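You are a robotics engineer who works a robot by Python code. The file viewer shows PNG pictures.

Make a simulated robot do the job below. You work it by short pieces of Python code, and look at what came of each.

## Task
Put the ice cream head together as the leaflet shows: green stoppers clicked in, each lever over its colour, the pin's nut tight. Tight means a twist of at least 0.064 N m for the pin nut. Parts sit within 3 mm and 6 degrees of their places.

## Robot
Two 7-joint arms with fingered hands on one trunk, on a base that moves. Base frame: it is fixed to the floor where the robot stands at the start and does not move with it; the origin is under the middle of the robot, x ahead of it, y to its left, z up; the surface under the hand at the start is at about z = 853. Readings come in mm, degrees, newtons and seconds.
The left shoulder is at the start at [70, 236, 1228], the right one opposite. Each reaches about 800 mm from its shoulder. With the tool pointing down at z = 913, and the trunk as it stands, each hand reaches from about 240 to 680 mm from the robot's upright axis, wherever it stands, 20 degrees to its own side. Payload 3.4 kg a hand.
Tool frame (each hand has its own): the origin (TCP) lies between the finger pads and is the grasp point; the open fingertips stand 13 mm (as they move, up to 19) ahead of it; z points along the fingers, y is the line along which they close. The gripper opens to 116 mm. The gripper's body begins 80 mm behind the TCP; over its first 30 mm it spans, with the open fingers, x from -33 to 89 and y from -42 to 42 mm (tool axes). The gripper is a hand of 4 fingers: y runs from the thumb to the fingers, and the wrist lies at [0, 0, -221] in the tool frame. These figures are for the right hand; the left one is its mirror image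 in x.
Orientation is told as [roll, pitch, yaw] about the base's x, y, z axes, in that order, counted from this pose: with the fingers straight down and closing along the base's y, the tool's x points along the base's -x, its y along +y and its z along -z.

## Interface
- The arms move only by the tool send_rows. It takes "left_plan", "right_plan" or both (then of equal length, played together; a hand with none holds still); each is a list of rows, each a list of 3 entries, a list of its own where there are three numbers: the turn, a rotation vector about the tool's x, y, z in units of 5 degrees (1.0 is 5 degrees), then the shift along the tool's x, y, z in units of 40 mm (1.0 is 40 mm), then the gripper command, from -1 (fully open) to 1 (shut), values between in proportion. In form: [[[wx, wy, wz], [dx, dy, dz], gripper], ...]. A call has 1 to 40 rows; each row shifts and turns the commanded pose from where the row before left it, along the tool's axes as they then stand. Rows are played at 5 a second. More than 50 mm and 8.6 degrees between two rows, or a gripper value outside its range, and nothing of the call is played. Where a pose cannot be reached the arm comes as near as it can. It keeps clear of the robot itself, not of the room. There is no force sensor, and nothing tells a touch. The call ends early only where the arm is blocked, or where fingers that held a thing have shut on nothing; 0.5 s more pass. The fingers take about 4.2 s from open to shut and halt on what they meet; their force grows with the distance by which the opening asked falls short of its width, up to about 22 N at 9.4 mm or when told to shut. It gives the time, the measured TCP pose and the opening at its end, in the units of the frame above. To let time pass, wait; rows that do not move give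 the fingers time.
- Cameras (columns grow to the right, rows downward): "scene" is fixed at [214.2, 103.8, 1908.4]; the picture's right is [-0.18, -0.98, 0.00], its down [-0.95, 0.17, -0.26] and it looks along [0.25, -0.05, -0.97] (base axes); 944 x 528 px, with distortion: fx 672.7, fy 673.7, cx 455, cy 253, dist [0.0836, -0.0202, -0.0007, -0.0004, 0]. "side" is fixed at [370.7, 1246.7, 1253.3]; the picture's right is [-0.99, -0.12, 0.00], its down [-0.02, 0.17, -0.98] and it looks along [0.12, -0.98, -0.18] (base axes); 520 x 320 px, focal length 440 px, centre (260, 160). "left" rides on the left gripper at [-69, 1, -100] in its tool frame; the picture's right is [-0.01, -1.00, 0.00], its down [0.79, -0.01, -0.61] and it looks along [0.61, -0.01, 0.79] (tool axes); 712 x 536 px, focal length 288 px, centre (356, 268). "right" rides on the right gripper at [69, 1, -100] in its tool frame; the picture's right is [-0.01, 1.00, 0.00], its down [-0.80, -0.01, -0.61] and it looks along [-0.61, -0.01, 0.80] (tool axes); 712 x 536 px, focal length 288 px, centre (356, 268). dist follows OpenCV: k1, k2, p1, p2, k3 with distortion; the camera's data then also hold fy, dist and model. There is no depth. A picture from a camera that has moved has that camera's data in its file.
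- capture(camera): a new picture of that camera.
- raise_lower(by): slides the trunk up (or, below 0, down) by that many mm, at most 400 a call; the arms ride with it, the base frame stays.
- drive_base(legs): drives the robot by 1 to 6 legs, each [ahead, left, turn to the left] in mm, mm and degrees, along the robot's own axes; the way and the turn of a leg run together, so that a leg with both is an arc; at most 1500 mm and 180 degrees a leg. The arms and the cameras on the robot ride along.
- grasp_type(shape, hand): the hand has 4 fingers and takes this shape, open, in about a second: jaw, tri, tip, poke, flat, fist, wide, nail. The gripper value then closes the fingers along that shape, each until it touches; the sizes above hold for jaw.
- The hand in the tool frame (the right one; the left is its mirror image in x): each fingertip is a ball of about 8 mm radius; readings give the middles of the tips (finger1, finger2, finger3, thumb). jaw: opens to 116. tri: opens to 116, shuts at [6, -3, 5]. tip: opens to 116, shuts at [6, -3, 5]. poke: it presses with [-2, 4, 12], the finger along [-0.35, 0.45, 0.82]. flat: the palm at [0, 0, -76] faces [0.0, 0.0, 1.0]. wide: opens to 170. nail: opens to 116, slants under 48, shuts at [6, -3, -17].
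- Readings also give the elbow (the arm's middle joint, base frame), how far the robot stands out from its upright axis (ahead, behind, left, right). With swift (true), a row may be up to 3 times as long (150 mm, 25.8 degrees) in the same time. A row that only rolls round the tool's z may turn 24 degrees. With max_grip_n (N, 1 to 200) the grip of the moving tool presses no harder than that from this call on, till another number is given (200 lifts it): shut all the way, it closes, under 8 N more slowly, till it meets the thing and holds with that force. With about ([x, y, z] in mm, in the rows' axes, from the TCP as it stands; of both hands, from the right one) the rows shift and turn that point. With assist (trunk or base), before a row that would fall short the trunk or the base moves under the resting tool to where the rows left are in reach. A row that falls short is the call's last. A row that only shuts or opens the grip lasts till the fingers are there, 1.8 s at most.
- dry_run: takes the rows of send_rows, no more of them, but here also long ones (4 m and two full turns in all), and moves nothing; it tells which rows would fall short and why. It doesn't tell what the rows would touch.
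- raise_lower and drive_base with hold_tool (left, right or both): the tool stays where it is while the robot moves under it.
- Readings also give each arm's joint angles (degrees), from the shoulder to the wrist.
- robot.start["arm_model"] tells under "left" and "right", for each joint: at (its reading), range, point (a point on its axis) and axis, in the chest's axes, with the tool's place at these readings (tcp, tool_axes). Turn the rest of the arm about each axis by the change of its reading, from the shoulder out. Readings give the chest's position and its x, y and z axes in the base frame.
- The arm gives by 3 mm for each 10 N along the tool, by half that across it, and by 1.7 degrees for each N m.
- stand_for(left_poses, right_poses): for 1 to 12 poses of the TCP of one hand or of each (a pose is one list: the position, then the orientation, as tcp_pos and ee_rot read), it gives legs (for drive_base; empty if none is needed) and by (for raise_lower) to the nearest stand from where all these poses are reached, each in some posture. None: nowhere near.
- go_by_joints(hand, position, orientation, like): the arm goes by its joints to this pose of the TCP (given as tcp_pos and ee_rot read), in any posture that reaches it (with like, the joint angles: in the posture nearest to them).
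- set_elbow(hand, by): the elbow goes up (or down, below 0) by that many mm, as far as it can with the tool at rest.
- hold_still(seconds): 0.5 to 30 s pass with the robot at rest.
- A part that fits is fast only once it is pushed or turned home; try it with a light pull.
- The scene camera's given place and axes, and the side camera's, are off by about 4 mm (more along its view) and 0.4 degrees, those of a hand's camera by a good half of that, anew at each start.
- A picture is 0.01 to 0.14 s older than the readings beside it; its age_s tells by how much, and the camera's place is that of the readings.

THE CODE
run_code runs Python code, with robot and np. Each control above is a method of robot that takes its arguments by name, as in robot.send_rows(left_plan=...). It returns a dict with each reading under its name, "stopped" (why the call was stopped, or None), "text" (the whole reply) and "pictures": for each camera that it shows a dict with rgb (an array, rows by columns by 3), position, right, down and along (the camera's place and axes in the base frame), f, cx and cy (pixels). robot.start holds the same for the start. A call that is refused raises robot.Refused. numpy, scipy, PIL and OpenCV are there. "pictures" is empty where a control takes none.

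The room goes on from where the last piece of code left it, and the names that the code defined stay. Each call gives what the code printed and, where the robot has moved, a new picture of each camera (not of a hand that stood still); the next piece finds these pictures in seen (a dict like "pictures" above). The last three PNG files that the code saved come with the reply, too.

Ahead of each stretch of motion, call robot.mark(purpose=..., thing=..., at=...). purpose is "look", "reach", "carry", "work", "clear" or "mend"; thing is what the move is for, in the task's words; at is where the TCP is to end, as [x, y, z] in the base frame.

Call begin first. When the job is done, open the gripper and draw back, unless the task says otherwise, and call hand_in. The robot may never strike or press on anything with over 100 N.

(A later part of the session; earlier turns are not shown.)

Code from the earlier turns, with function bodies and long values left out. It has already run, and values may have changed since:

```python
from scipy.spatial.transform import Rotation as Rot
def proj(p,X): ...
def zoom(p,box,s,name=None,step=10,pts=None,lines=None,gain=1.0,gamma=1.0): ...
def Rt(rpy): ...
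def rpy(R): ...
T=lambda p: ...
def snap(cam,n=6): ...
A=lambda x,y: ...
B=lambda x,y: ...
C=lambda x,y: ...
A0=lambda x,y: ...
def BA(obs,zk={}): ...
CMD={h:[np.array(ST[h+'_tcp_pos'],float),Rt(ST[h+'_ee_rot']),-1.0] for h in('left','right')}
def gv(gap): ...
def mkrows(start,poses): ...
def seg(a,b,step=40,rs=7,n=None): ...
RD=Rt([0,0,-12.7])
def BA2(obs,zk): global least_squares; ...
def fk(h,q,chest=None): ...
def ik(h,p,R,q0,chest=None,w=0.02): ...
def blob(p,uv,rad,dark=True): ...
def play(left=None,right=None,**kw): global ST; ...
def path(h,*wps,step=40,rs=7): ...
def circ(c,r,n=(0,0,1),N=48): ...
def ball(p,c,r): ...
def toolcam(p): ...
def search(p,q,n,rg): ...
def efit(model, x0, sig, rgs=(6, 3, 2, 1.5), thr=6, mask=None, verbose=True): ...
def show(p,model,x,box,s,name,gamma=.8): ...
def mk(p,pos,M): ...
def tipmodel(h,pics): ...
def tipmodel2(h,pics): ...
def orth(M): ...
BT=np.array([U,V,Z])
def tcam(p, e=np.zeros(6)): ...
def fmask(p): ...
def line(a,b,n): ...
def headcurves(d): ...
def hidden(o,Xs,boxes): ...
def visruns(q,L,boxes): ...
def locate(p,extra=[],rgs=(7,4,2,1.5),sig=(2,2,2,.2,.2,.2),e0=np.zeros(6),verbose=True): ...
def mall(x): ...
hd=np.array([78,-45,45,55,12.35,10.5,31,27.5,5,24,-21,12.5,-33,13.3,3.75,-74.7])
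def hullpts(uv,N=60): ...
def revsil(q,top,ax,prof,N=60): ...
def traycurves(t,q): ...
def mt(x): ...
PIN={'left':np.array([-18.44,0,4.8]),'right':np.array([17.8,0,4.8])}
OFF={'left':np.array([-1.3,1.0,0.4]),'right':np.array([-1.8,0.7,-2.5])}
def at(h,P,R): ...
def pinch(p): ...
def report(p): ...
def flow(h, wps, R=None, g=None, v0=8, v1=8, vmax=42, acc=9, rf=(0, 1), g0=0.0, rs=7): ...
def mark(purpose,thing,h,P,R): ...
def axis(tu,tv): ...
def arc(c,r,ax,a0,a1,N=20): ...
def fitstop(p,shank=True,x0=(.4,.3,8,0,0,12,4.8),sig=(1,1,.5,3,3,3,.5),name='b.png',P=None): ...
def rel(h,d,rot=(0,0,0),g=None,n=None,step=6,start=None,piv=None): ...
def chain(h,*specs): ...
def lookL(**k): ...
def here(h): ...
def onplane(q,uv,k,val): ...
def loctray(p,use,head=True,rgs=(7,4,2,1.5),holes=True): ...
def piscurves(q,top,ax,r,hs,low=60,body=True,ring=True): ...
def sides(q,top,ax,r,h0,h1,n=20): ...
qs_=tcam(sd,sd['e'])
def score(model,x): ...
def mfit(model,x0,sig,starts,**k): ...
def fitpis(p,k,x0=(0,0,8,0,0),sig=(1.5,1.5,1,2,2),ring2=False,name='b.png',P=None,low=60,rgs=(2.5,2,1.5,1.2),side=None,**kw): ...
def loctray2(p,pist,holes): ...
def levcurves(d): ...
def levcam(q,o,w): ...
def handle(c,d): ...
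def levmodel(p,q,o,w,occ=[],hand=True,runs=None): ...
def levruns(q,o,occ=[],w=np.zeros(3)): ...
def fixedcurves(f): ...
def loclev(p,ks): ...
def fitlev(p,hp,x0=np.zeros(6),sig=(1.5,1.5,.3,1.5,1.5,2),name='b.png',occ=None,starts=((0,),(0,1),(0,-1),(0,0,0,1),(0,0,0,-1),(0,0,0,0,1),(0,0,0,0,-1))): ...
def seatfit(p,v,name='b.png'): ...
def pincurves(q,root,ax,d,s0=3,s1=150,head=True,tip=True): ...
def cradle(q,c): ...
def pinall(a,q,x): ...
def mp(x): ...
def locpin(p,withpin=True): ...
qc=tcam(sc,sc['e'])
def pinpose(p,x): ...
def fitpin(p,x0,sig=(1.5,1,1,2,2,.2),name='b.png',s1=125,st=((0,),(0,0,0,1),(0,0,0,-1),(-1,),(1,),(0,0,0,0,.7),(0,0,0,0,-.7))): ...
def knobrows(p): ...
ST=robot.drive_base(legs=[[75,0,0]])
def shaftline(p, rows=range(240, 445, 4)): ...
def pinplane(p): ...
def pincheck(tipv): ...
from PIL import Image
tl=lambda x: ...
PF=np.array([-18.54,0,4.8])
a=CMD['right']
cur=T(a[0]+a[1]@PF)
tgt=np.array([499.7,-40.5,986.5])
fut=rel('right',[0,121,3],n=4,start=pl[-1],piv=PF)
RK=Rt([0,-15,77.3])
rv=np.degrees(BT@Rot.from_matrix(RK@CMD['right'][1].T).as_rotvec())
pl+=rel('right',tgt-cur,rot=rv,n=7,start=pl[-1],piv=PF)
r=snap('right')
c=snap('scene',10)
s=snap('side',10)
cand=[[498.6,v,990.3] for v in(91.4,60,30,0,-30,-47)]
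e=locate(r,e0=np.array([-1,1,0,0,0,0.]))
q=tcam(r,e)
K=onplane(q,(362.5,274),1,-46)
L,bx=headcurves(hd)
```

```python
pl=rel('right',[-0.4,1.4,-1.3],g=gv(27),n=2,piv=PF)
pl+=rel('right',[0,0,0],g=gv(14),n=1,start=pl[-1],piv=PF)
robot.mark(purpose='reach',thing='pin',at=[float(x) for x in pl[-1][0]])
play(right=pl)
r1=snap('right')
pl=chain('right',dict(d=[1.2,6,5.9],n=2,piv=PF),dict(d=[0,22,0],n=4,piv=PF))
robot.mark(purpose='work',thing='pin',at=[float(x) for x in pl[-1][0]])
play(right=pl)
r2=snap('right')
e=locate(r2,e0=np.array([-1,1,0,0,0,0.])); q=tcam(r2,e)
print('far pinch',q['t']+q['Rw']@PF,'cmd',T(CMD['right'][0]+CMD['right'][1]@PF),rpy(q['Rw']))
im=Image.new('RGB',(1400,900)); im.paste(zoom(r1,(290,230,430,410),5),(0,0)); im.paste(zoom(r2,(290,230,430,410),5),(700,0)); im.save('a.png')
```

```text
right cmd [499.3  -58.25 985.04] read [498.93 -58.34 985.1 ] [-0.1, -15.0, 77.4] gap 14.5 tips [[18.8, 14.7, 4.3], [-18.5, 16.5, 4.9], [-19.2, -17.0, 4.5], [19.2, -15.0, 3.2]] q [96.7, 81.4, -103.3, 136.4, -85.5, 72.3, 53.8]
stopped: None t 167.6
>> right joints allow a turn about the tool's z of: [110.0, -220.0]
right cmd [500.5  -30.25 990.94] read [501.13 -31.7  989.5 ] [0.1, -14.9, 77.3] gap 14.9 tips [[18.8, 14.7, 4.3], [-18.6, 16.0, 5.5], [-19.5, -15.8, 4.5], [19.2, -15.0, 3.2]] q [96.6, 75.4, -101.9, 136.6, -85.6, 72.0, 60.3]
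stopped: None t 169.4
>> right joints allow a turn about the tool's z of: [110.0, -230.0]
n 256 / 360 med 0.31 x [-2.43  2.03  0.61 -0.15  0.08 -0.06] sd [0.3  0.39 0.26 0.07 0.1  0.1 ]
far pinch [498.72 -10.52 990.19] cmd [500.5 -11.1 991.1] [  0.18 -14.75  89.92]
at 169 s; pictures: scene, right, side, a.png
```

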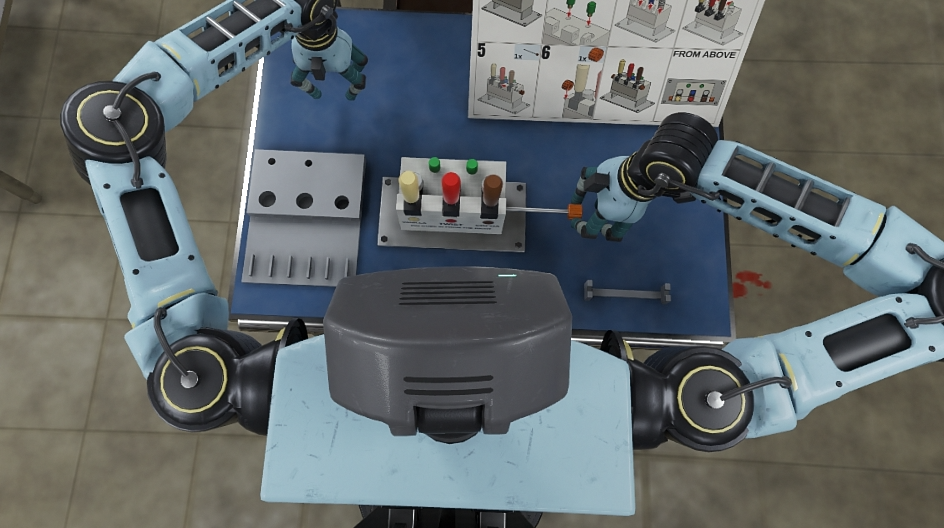

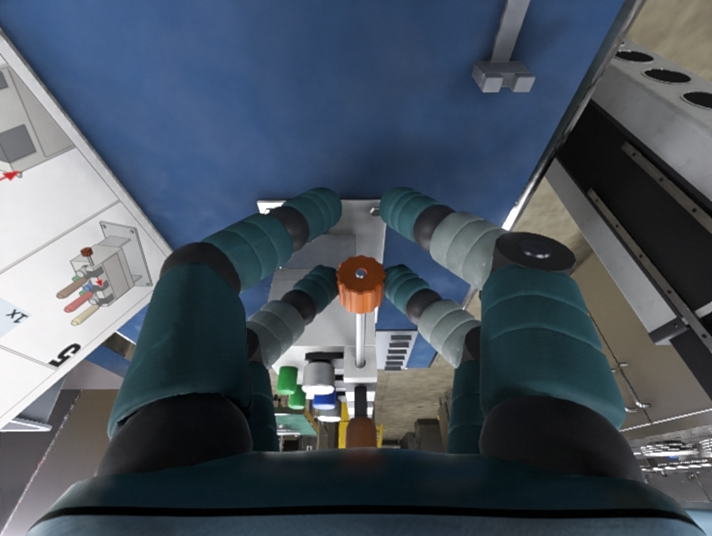

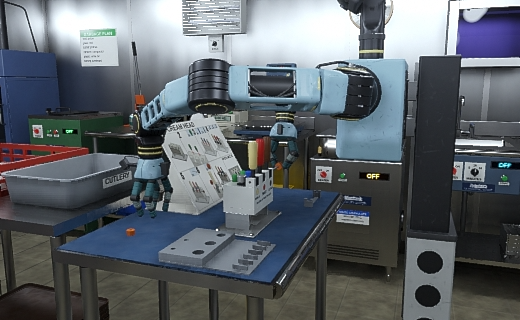

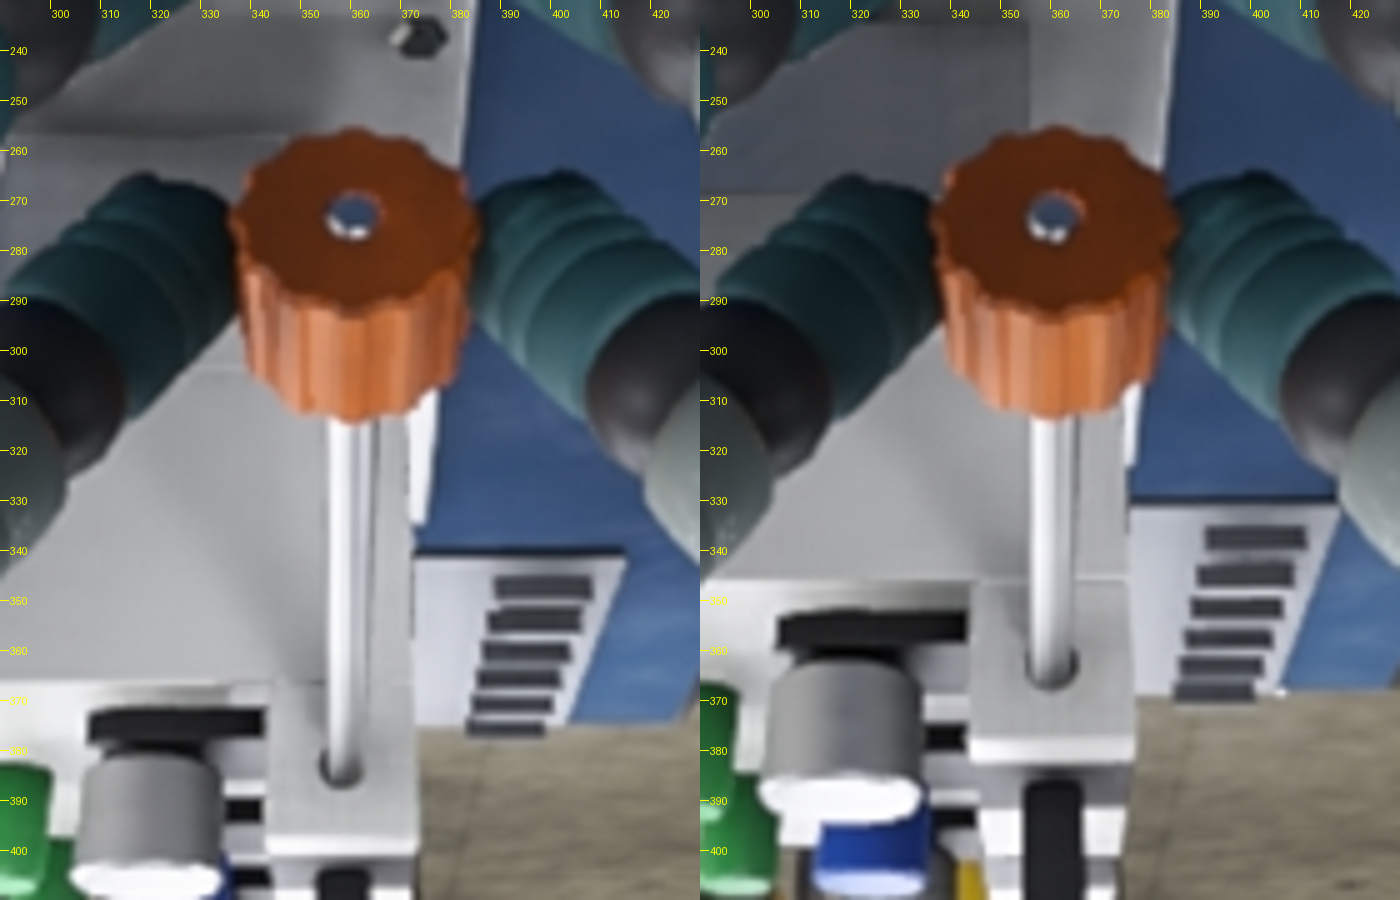

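```python
pl=chain('right',dict(d=[0,80,0],n=11,piv=PF),dict(d=[0,7,0],n=2,piv=PF))
robot.mark(purpose='work',thing='pin',at=[float(x) for x in pl[-1][0]])
play(right=pl)
r3=snap('right')
e=locate(r3,e0=np.array([-1.5,1.5,0,0,0,0.])); q=tcam(r3,e)
print('far pinch',q['t']+q['Rw']@PF,'cmd',T(CMD['right'][0]+CMD['right'][1]@PF),rpy(q['Rw']))
im=Image.new('RGB',(1400,900)); im.paste(zoom(r2,(290,230,430,410),5),(0,0)); im.paste(zoom(r3,(290,230,430,410),5),(700,0)); im.save('a.png')
c=snap('scene',10); cand=[[498.6,v,990.3] for v in(260,247.4,91.4,74)]
zoom(qc|{'rgb':c['rgb']},(375,150,545,245),8,'b.png',step=10,pts=cand)
```

```text
right cmd [500.5   56.75 990.94] read [500.2   57.47 990.3 ] [0.1, -14.9, 77.3] gap 14.9 tips [[18.8, 14.7, 4.3], [-18.6, 16.0, 5.5], [-19.5, -15.8, 4.5], [19.2, -15.0, 3.2]] q [97.2, 55.1, -102.1, 133.7, -88.3, 68.1, 78.1]
stopped: None t 172.5
>> right joints allow a turn about the tool's z of: [90.0, -250.0]
n 199 / 429 med 0.5 x [-1.34  0.11 -0.31 -0.01 -0.19  0.03] sd [0.13 0.26 0.16 0.06 0.1  0.09]
far pinch [498.84  76.73 990.12] cmd [500.5  75.9 991.1] [ -0.09 -14.89  90.08]
at 173 s; pictures: scene, right, side, a.png, b.png
```

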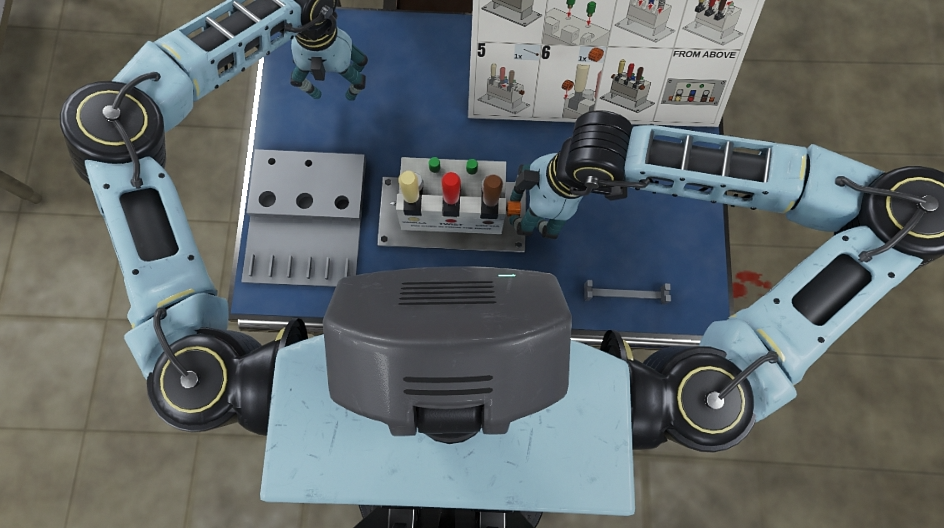

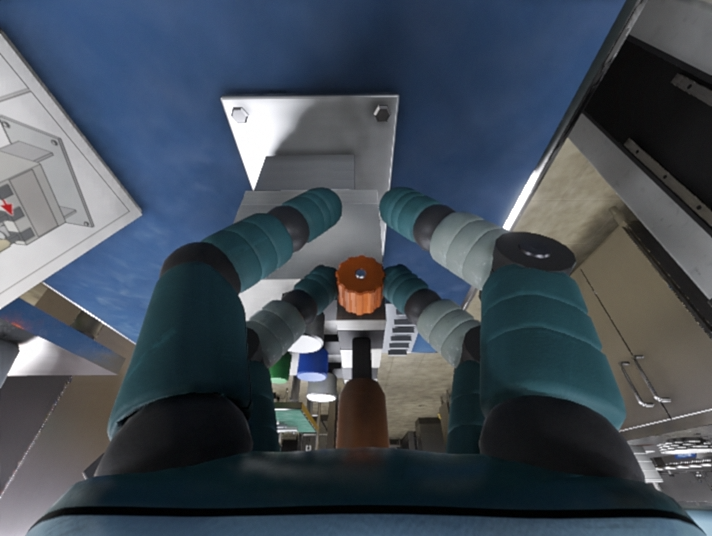

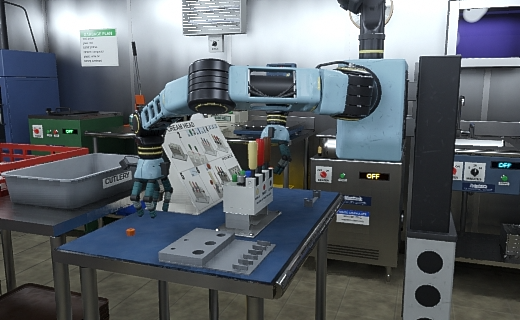

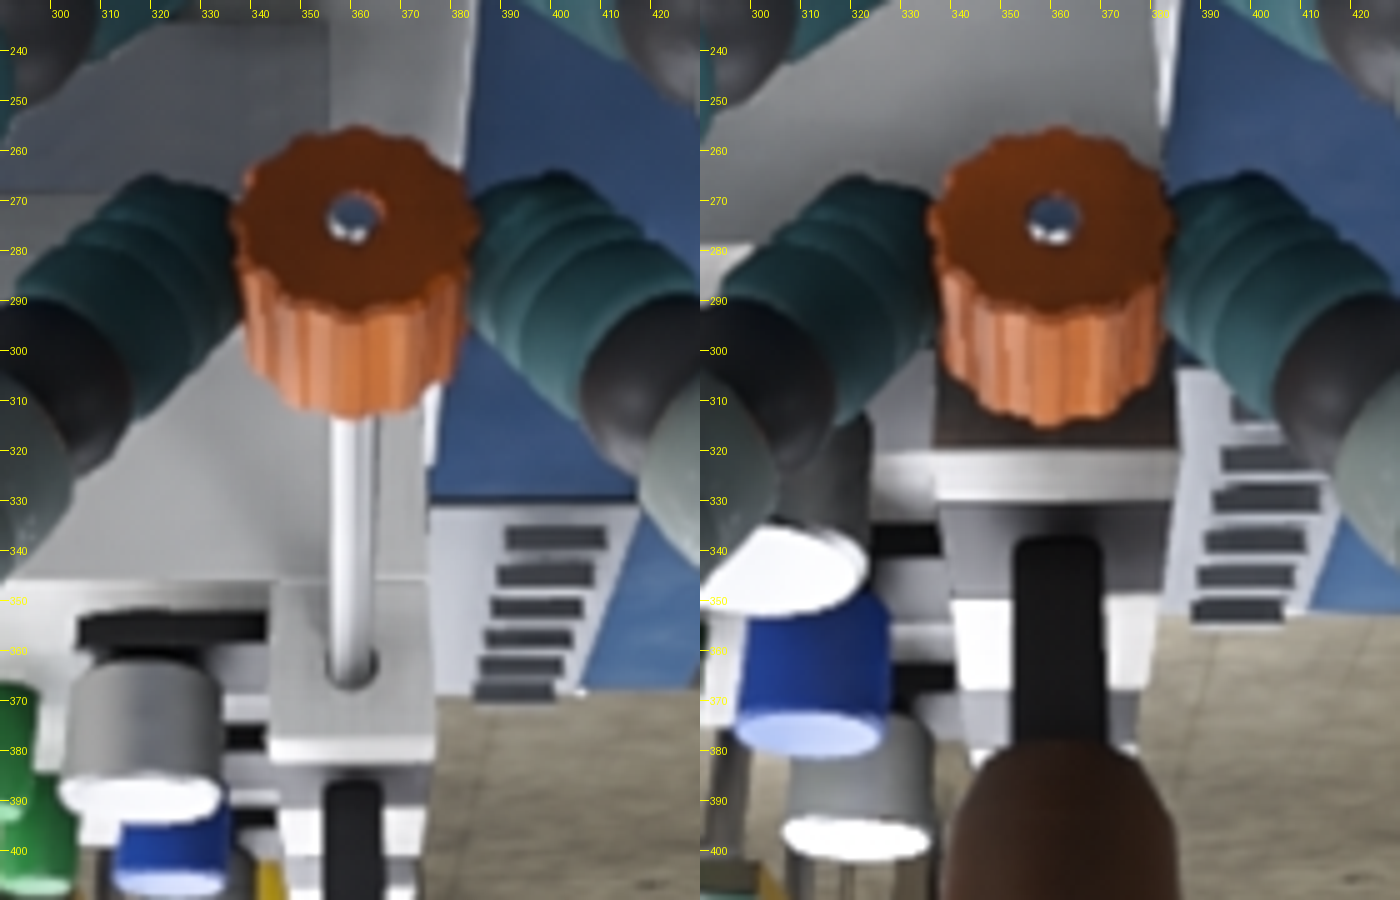

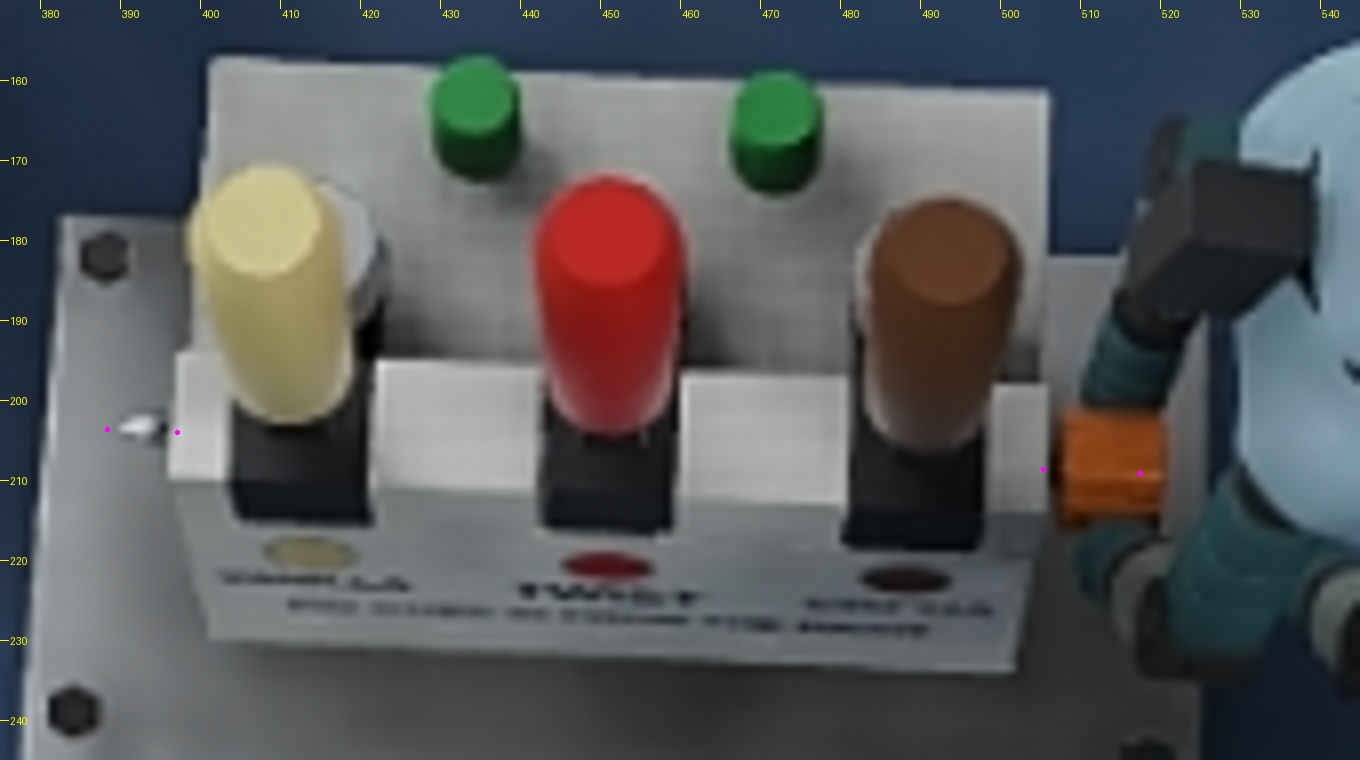

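```python
pl=chain('right',dict(d=[0,3.8,0],n=2,piv=PF))
robot.mark(purpose='work',thing='pin',at=[float(x) for x in pl[-1][0]])
play(right=pl)
r4=snap('right')
e=locate(r4,e0=np.array([-1.5,.5,0,0,0,0.])); q=tcam(r4,e)
print('far pinch',q['t']+q['Rw']@PF,'cmd',T(CMD['right'][0]+CMD['right'][1]@PF),rpy(q['Rw']))
im=Image.new('RGB',(1400,900)); im.paste(zoom(r3,(290,230,430,410),5),(0,0)); im.paste(zoom(r4,(290,230,430,410),5),(700,0)); im.save('a.png')
c=snap('scene',10); cand=[[498.6,v,990.3] for v in(260,247.4,91.4,74)]
zoom(qc|{'rgb':c['rgb']},(375,150,545,245),8,'b.png',step=10,pts=cand)
l26=snap('left'); Image.fromarray(l26['rgb']).save('c.png')
```

```text
right cmd [500.5   60.55 990.94] read [500.43  60.09 990.7 ] [0.1, -14.9, 77.3] gap 14.8 tips [[18.8, 14.7, 4.3], [-18.6, 16.0, 5.5], [-19.5, -15.8, 4.5], [19.2, -15.0, 3.2]] q [97.1, 54.4, -102.0, 133.5, -88.5, 68.0, 78.7]
stopped: None t 173.5
>> right joints allow a turn about the tool's z of: [90.0, -250.0]
n 202 / 429 med 0.46 x [-1.77  0.49 -0.72  0.06 -0.12  0.  ] sd [0.12 0.23 0.15 0.06 0.1  0.09]
far pinch [498.65  79.73 990.13] cmd [500.5  79.7 991.1] [ -0.03 -14.96  90.04]
at 173 s; pictures: scene, right, side, a.png, b.png, c.png
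```

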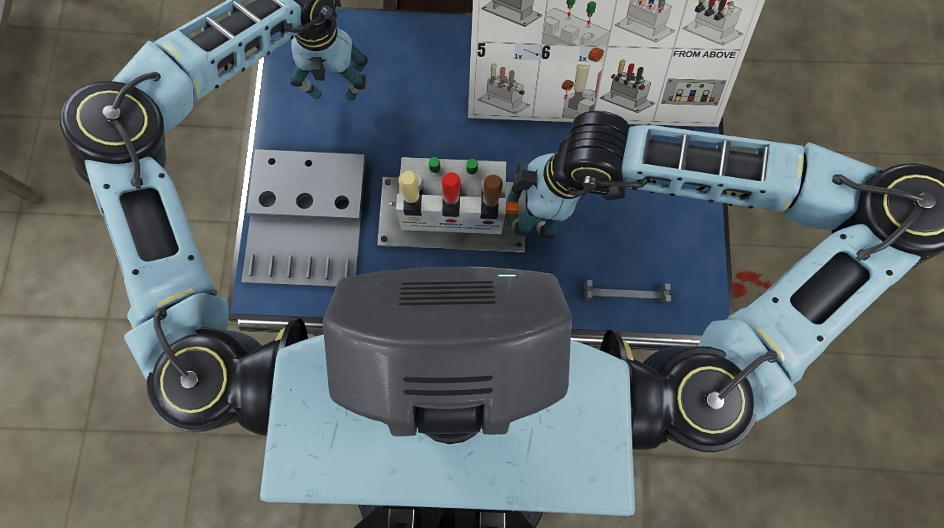

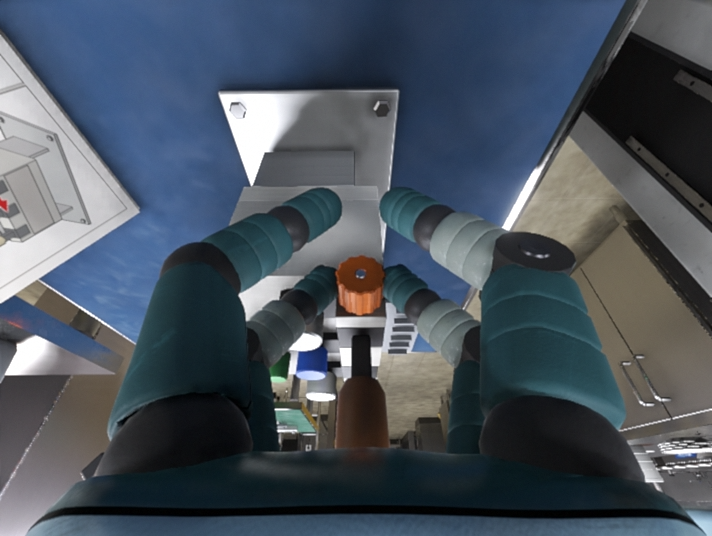

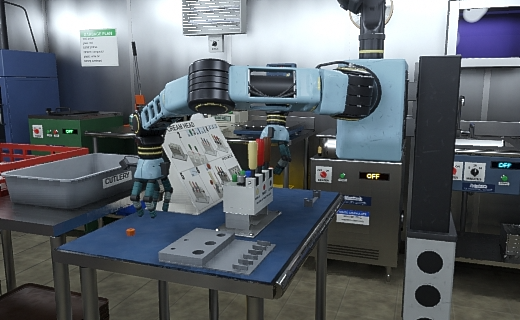

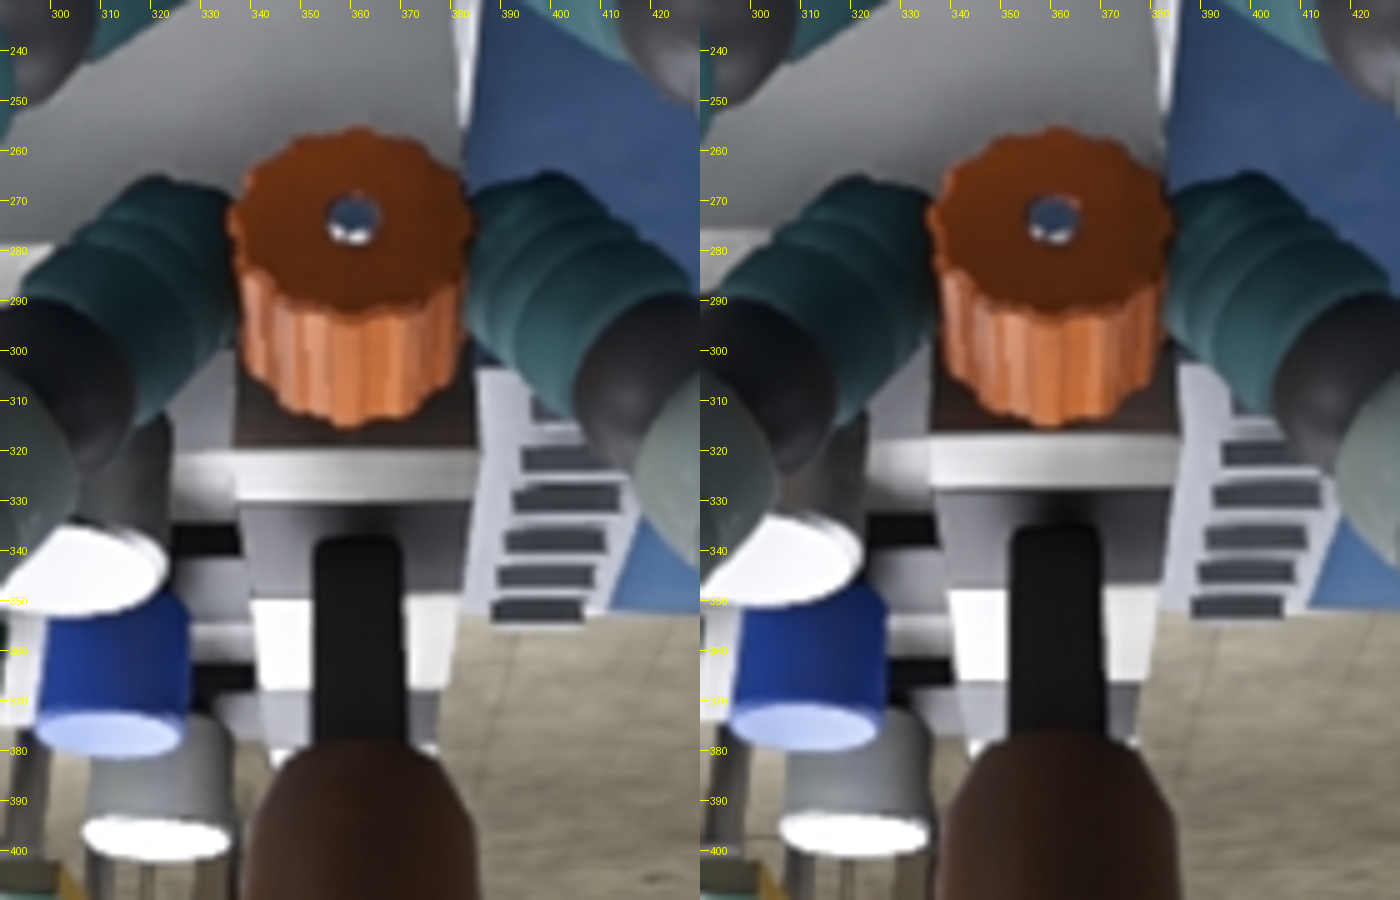

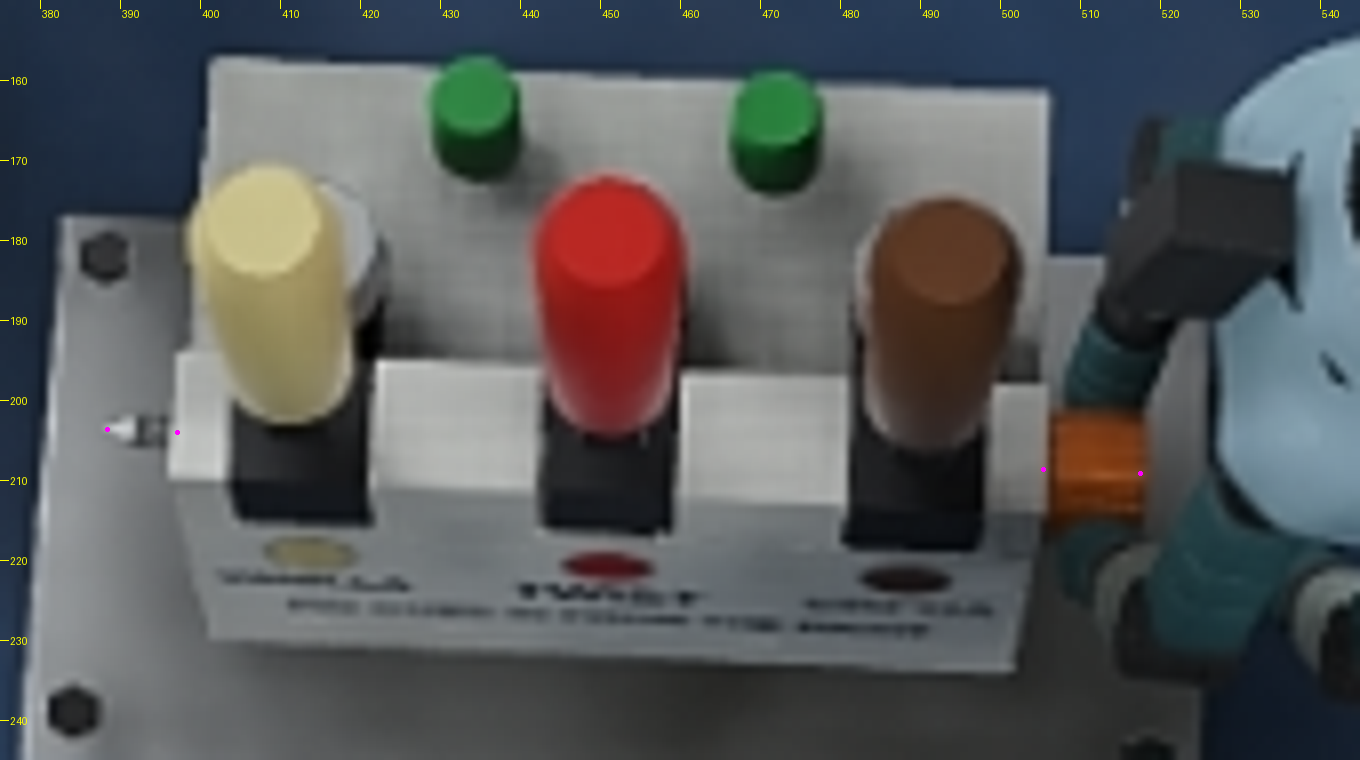

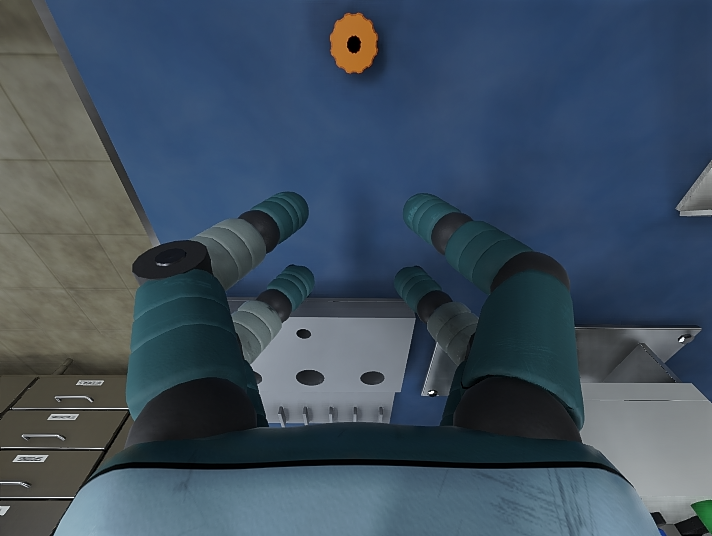

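```python
loctray(l26,[5,6,7]); q=tcam(l26,l26['e'])
print(onplane(q,(354,44.7),2,866.7))
def mn(x): return [(l26,proj(q,circ([x[0],x[1],x[2]],3.0,N=24))),(l26,proj(q,circ([x[0],x[1],x[2]],x[3],N=96)))]
xn=efit(mn,[*onplane(q,(354,44.7),2,866.7),10.6],(2,2,.01,1),rgs=(3,2,2))
zoom(l26,(315,5,395,85),11,'a.png',gamma=.5)
zoom(c,(470,30,750,125),5,'b.png')
zoom(r2,(0,130,180,380),4,'c.png')
print(l26['rgb'][42:48,352:357].reshape(-1,3).mean(0))
```

```text
n 174 / 328 med 0.22 x [-1.47  2.9   0.05  0.05  0.03  0.01] sd [0.21 0.21 0.3  0.05 0.09 0.06]
pinch [738.2  368.67 925.98] rpy [-0.05  0.23  0.21] true-cmd pinch [-1.1   0.87  0.78]
[791.52 369.91 866.7 ]
n 122 / 122 med 0.36 x [791.54 369.99 866.7   10.45] sd [0.04 0.05 0.01 0.04]
[0.2  0.07 0.07]
at 173 s; pictures: a.png, b.png, c.png
```

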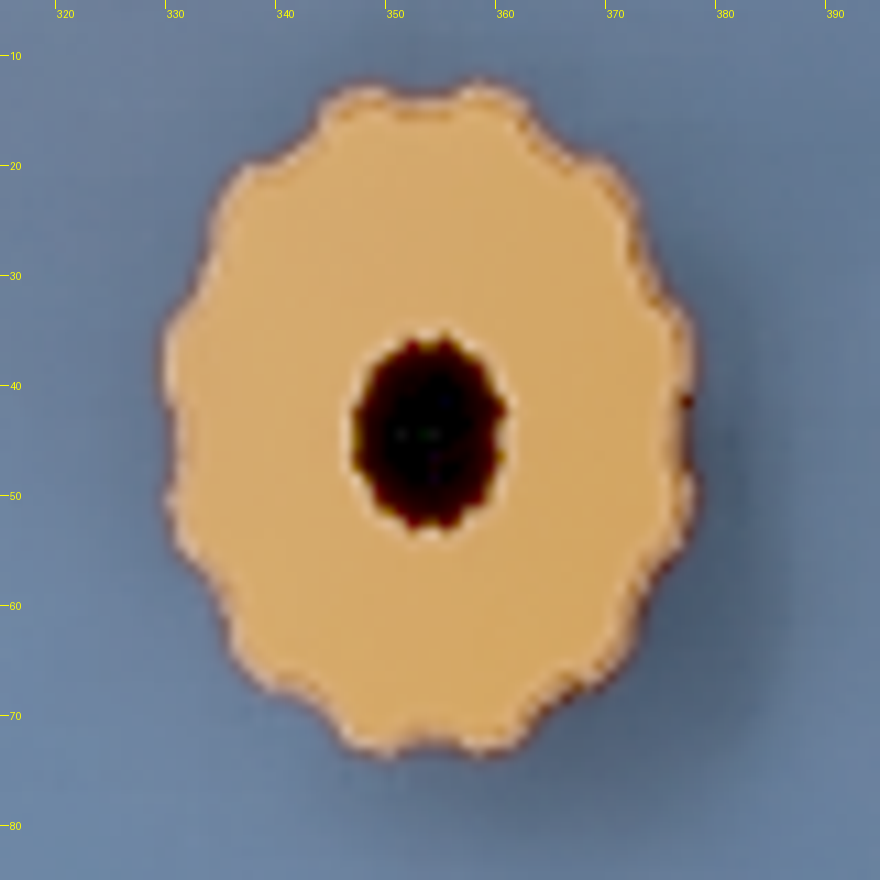

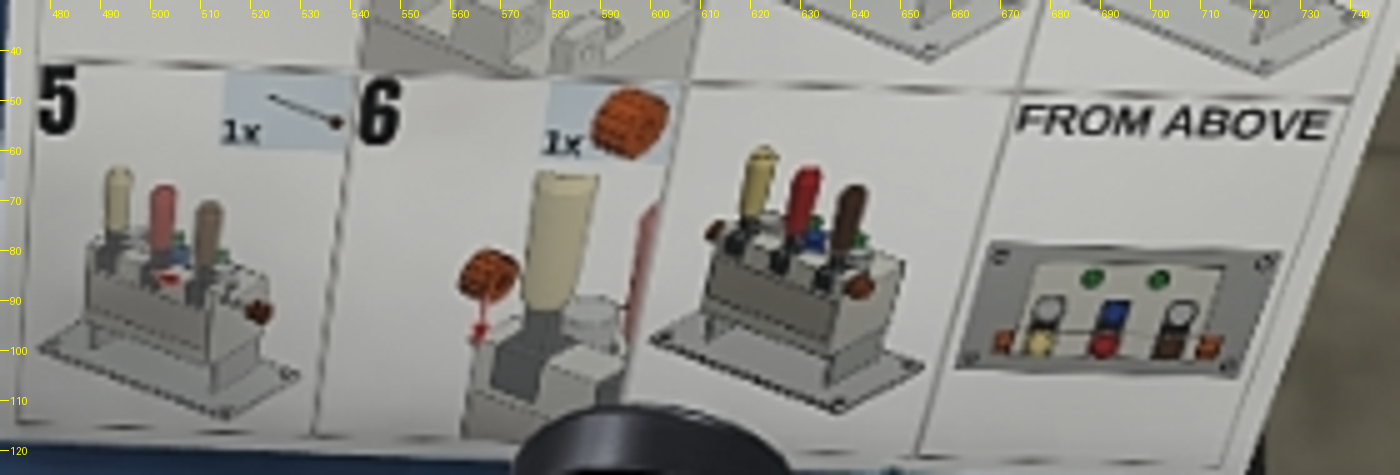

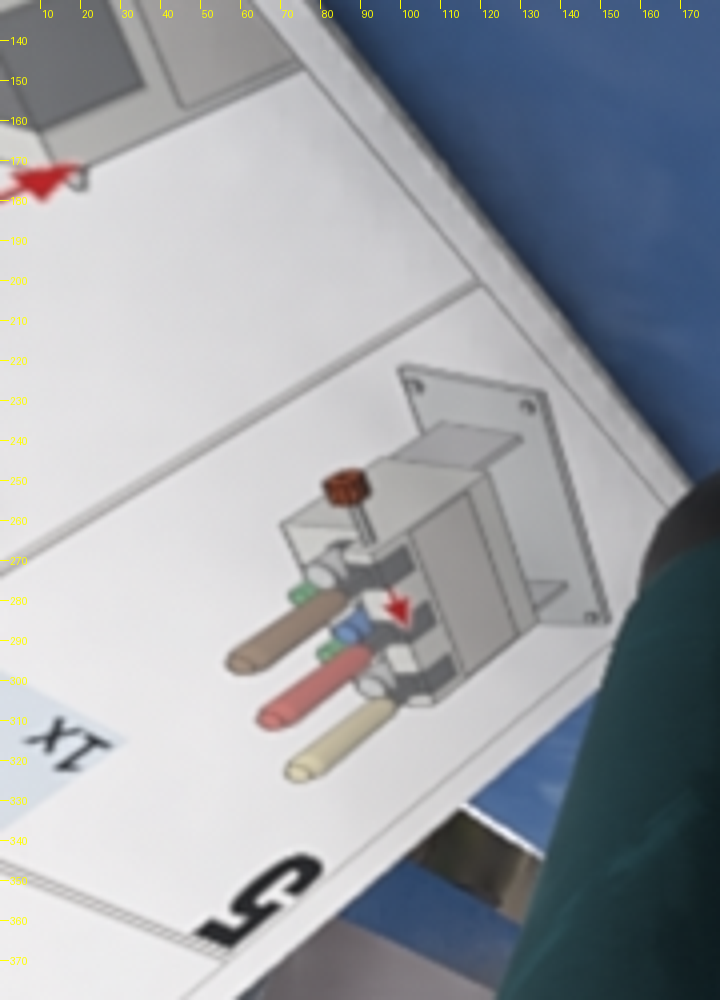

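```python
OFF['left']=np.array([-1.1,0.9,0.5])
NP=np.array([791.5,370.0,865.0])
pl=flow('left',[NP+[0,0,45],NP],v0=8,v1=4,vmax=22,acc=5)
print(len(pl),robot.dry_run(left_plan=mkrows(CMD['left'],pl))['text'])
mark('reach','pin nut','left',NP,RD)
play(left=pl)
l27=snap('left'); loctray(l27,[5,6,7]); q=tcam(l27,l27['e'])
zoom(q,(270,140,440,290),6,'a.png',lines=[circ([791.5,370,z],r_) for z,r_ in((866.7,3),(866.7,10.8),(852.7,10.8))],pts=[pinch(l27)])
print(ST['right_tcp_pos'],ST['chest position'])
```

```text
9 every row is in reach
left fingertips at the last pose, as now bent (base frame): [[861.0, 211.0, 866.0], [824.0, 219.0, 866.0], [812.0, 166.0, 865.0], [848.0, 158.0, 866.0]]
left cmd [774.16 369.1  869.3 ] read [776.09 367.51 871.7 ] [-0.1, 0.2, -12.5] gap 37.6 tips [[-19.2, 27.8, 5.3], [19.8, 26.3, 5.8], [19.1, -26.8, 4.7], [-18.0, -26.8, 4.5]] q [83.5, 16.7, -111.0, 39.2, -75.8, 70.8, -69.2]
stopped: None t 176.5
>> left joints allow a turn about the tool's z of: [100.0, -240.0]
n 31 / 156 med 0.25 x [-0.72  1.13 -0.38  0.05  0.12  0.05] sd [0.68 0.6  0.49 0.06 0.13 0.12]
pinch [793.78 368.72 866.42] rpy [-0.05  0.32  0.25] true-cmd pinch [ 1.18 -0.38  1.92]
[501.5, -51.4, 990.6] [190.6, 112.2, 1227.8]
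at 176 s; pictures: scene, left, side, a.png
```

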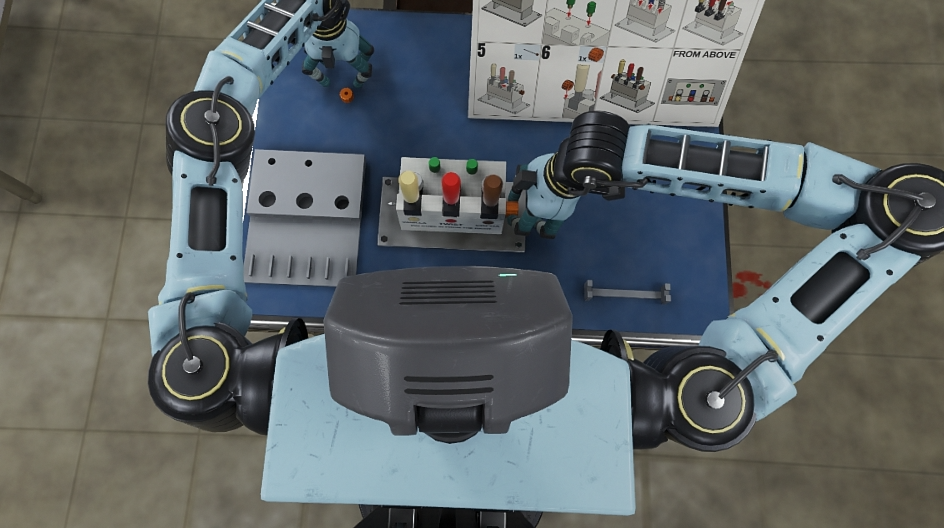

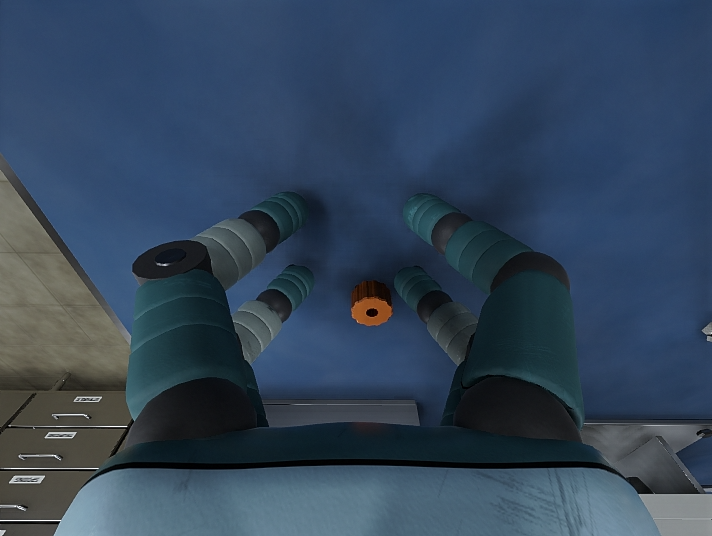

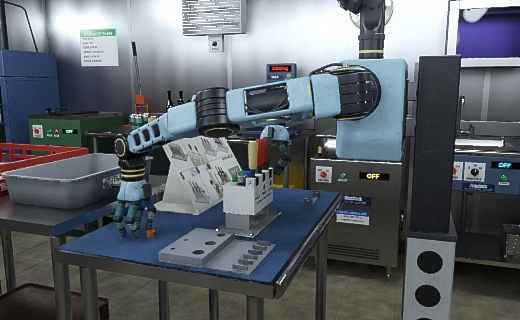

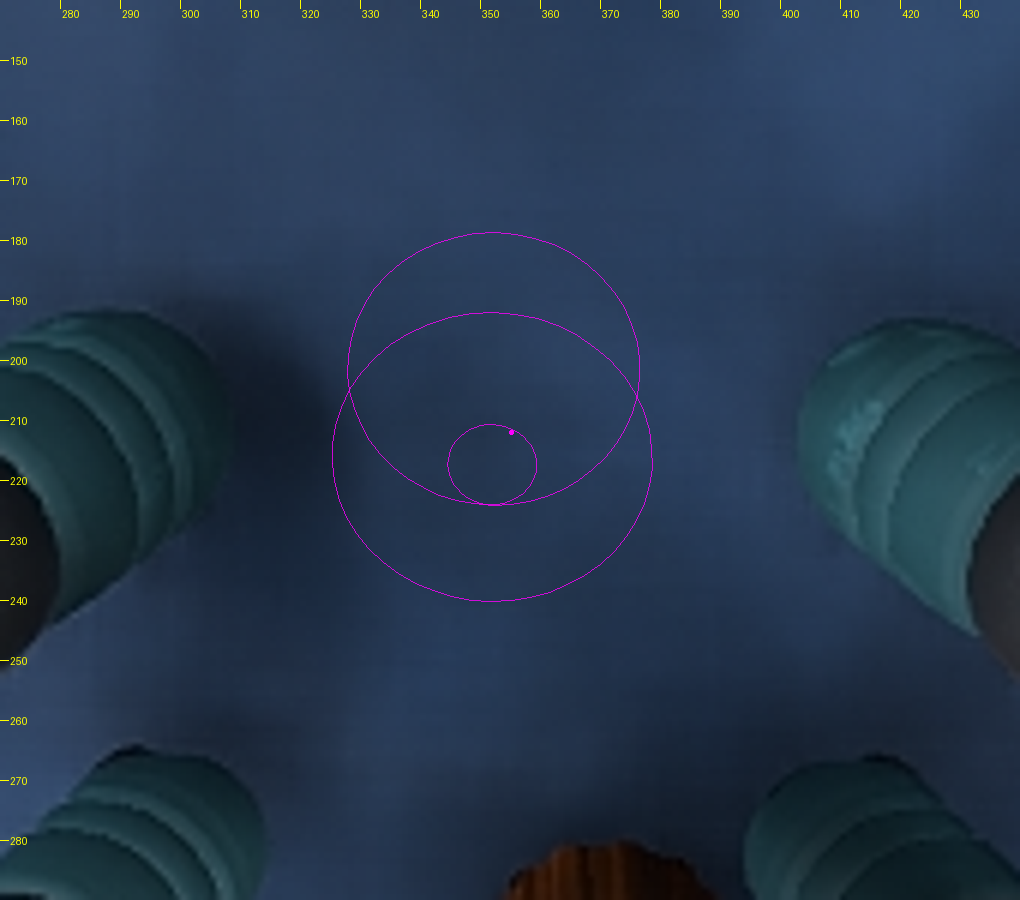

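```python
for p_ in pl: print(T(p_[0]+p_[1]@PIN['left']),p_[2],rpy(p_[1]))
print(gv(38))
n0=onplane(q,(372,313),2,866.7); print(n0)
def mn(x): return [(l27,proj(q,circ([x[0],x[1],x[2]],3.0,N=24))),(l27,proj(q,circ([x[0],x[1],x[2]],10.45,N=96)))]
xn=efit(mn,n0,(2,2,.01),rgs=(3,2,2))
zoom(q,(330,265,420,340),11,'a.png',gamma=.6,lines=[circ([xn[0],xn[1],z],r_) for z,r_ in((866.7,3),(866.7,10.8),(852.7,10.8))])
c=snap('scene',10); s=snap('side',10); cand=[xn,xn-[0,0,14]]
zoom(qs_|{'rgb':s['rgb']},(110,195,175,250),14,'b.png',step=5,gamma=.6,pts=cand); zoom(qc|{'rgb':c['rgb']},(295,40,385,115),10,'c.png',step=10,pts=cand)
```

```text
[746.78 367.98 923.  ] 0.3448275862068966 [  0.    0.  -12.7]
[758.   368.26 919.65] 0.3448275862068966 [  0.    0.  -12.7]
[772.93 368.62 914.4 ] 0.3448275862068966 [  0.    0.  -12.7]
[787.82 368.98 903.32] 0.3448275862068966 [  0.    0.  -12.7]
[792.07 369.09 889.5 ] 0.3448275862068966 [  0.    0.  -12.7]
[792.59 369.1  879.01] 0.3448275862068966 [  0.    0.  -12.7]
[792.6 369.1 872.3] 0.3448275862068966 [  0.    0.  -12.7]
[792.6 369.1 868.4] 0.3448275862068966 [  0.    0.  -12.7]
[792.6 369.1 864.5] 0.3448275862068966 [  0.    0.  -12.7]
0.3448275862068966
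[736.18 359.22 866.7 ]
n 122 / 122 med 0.39 x [736.51 359.42 866.7 ] sd [0.07 0.06 0.01]
at 176 s; pictures: a.png, b.png, c.png
```

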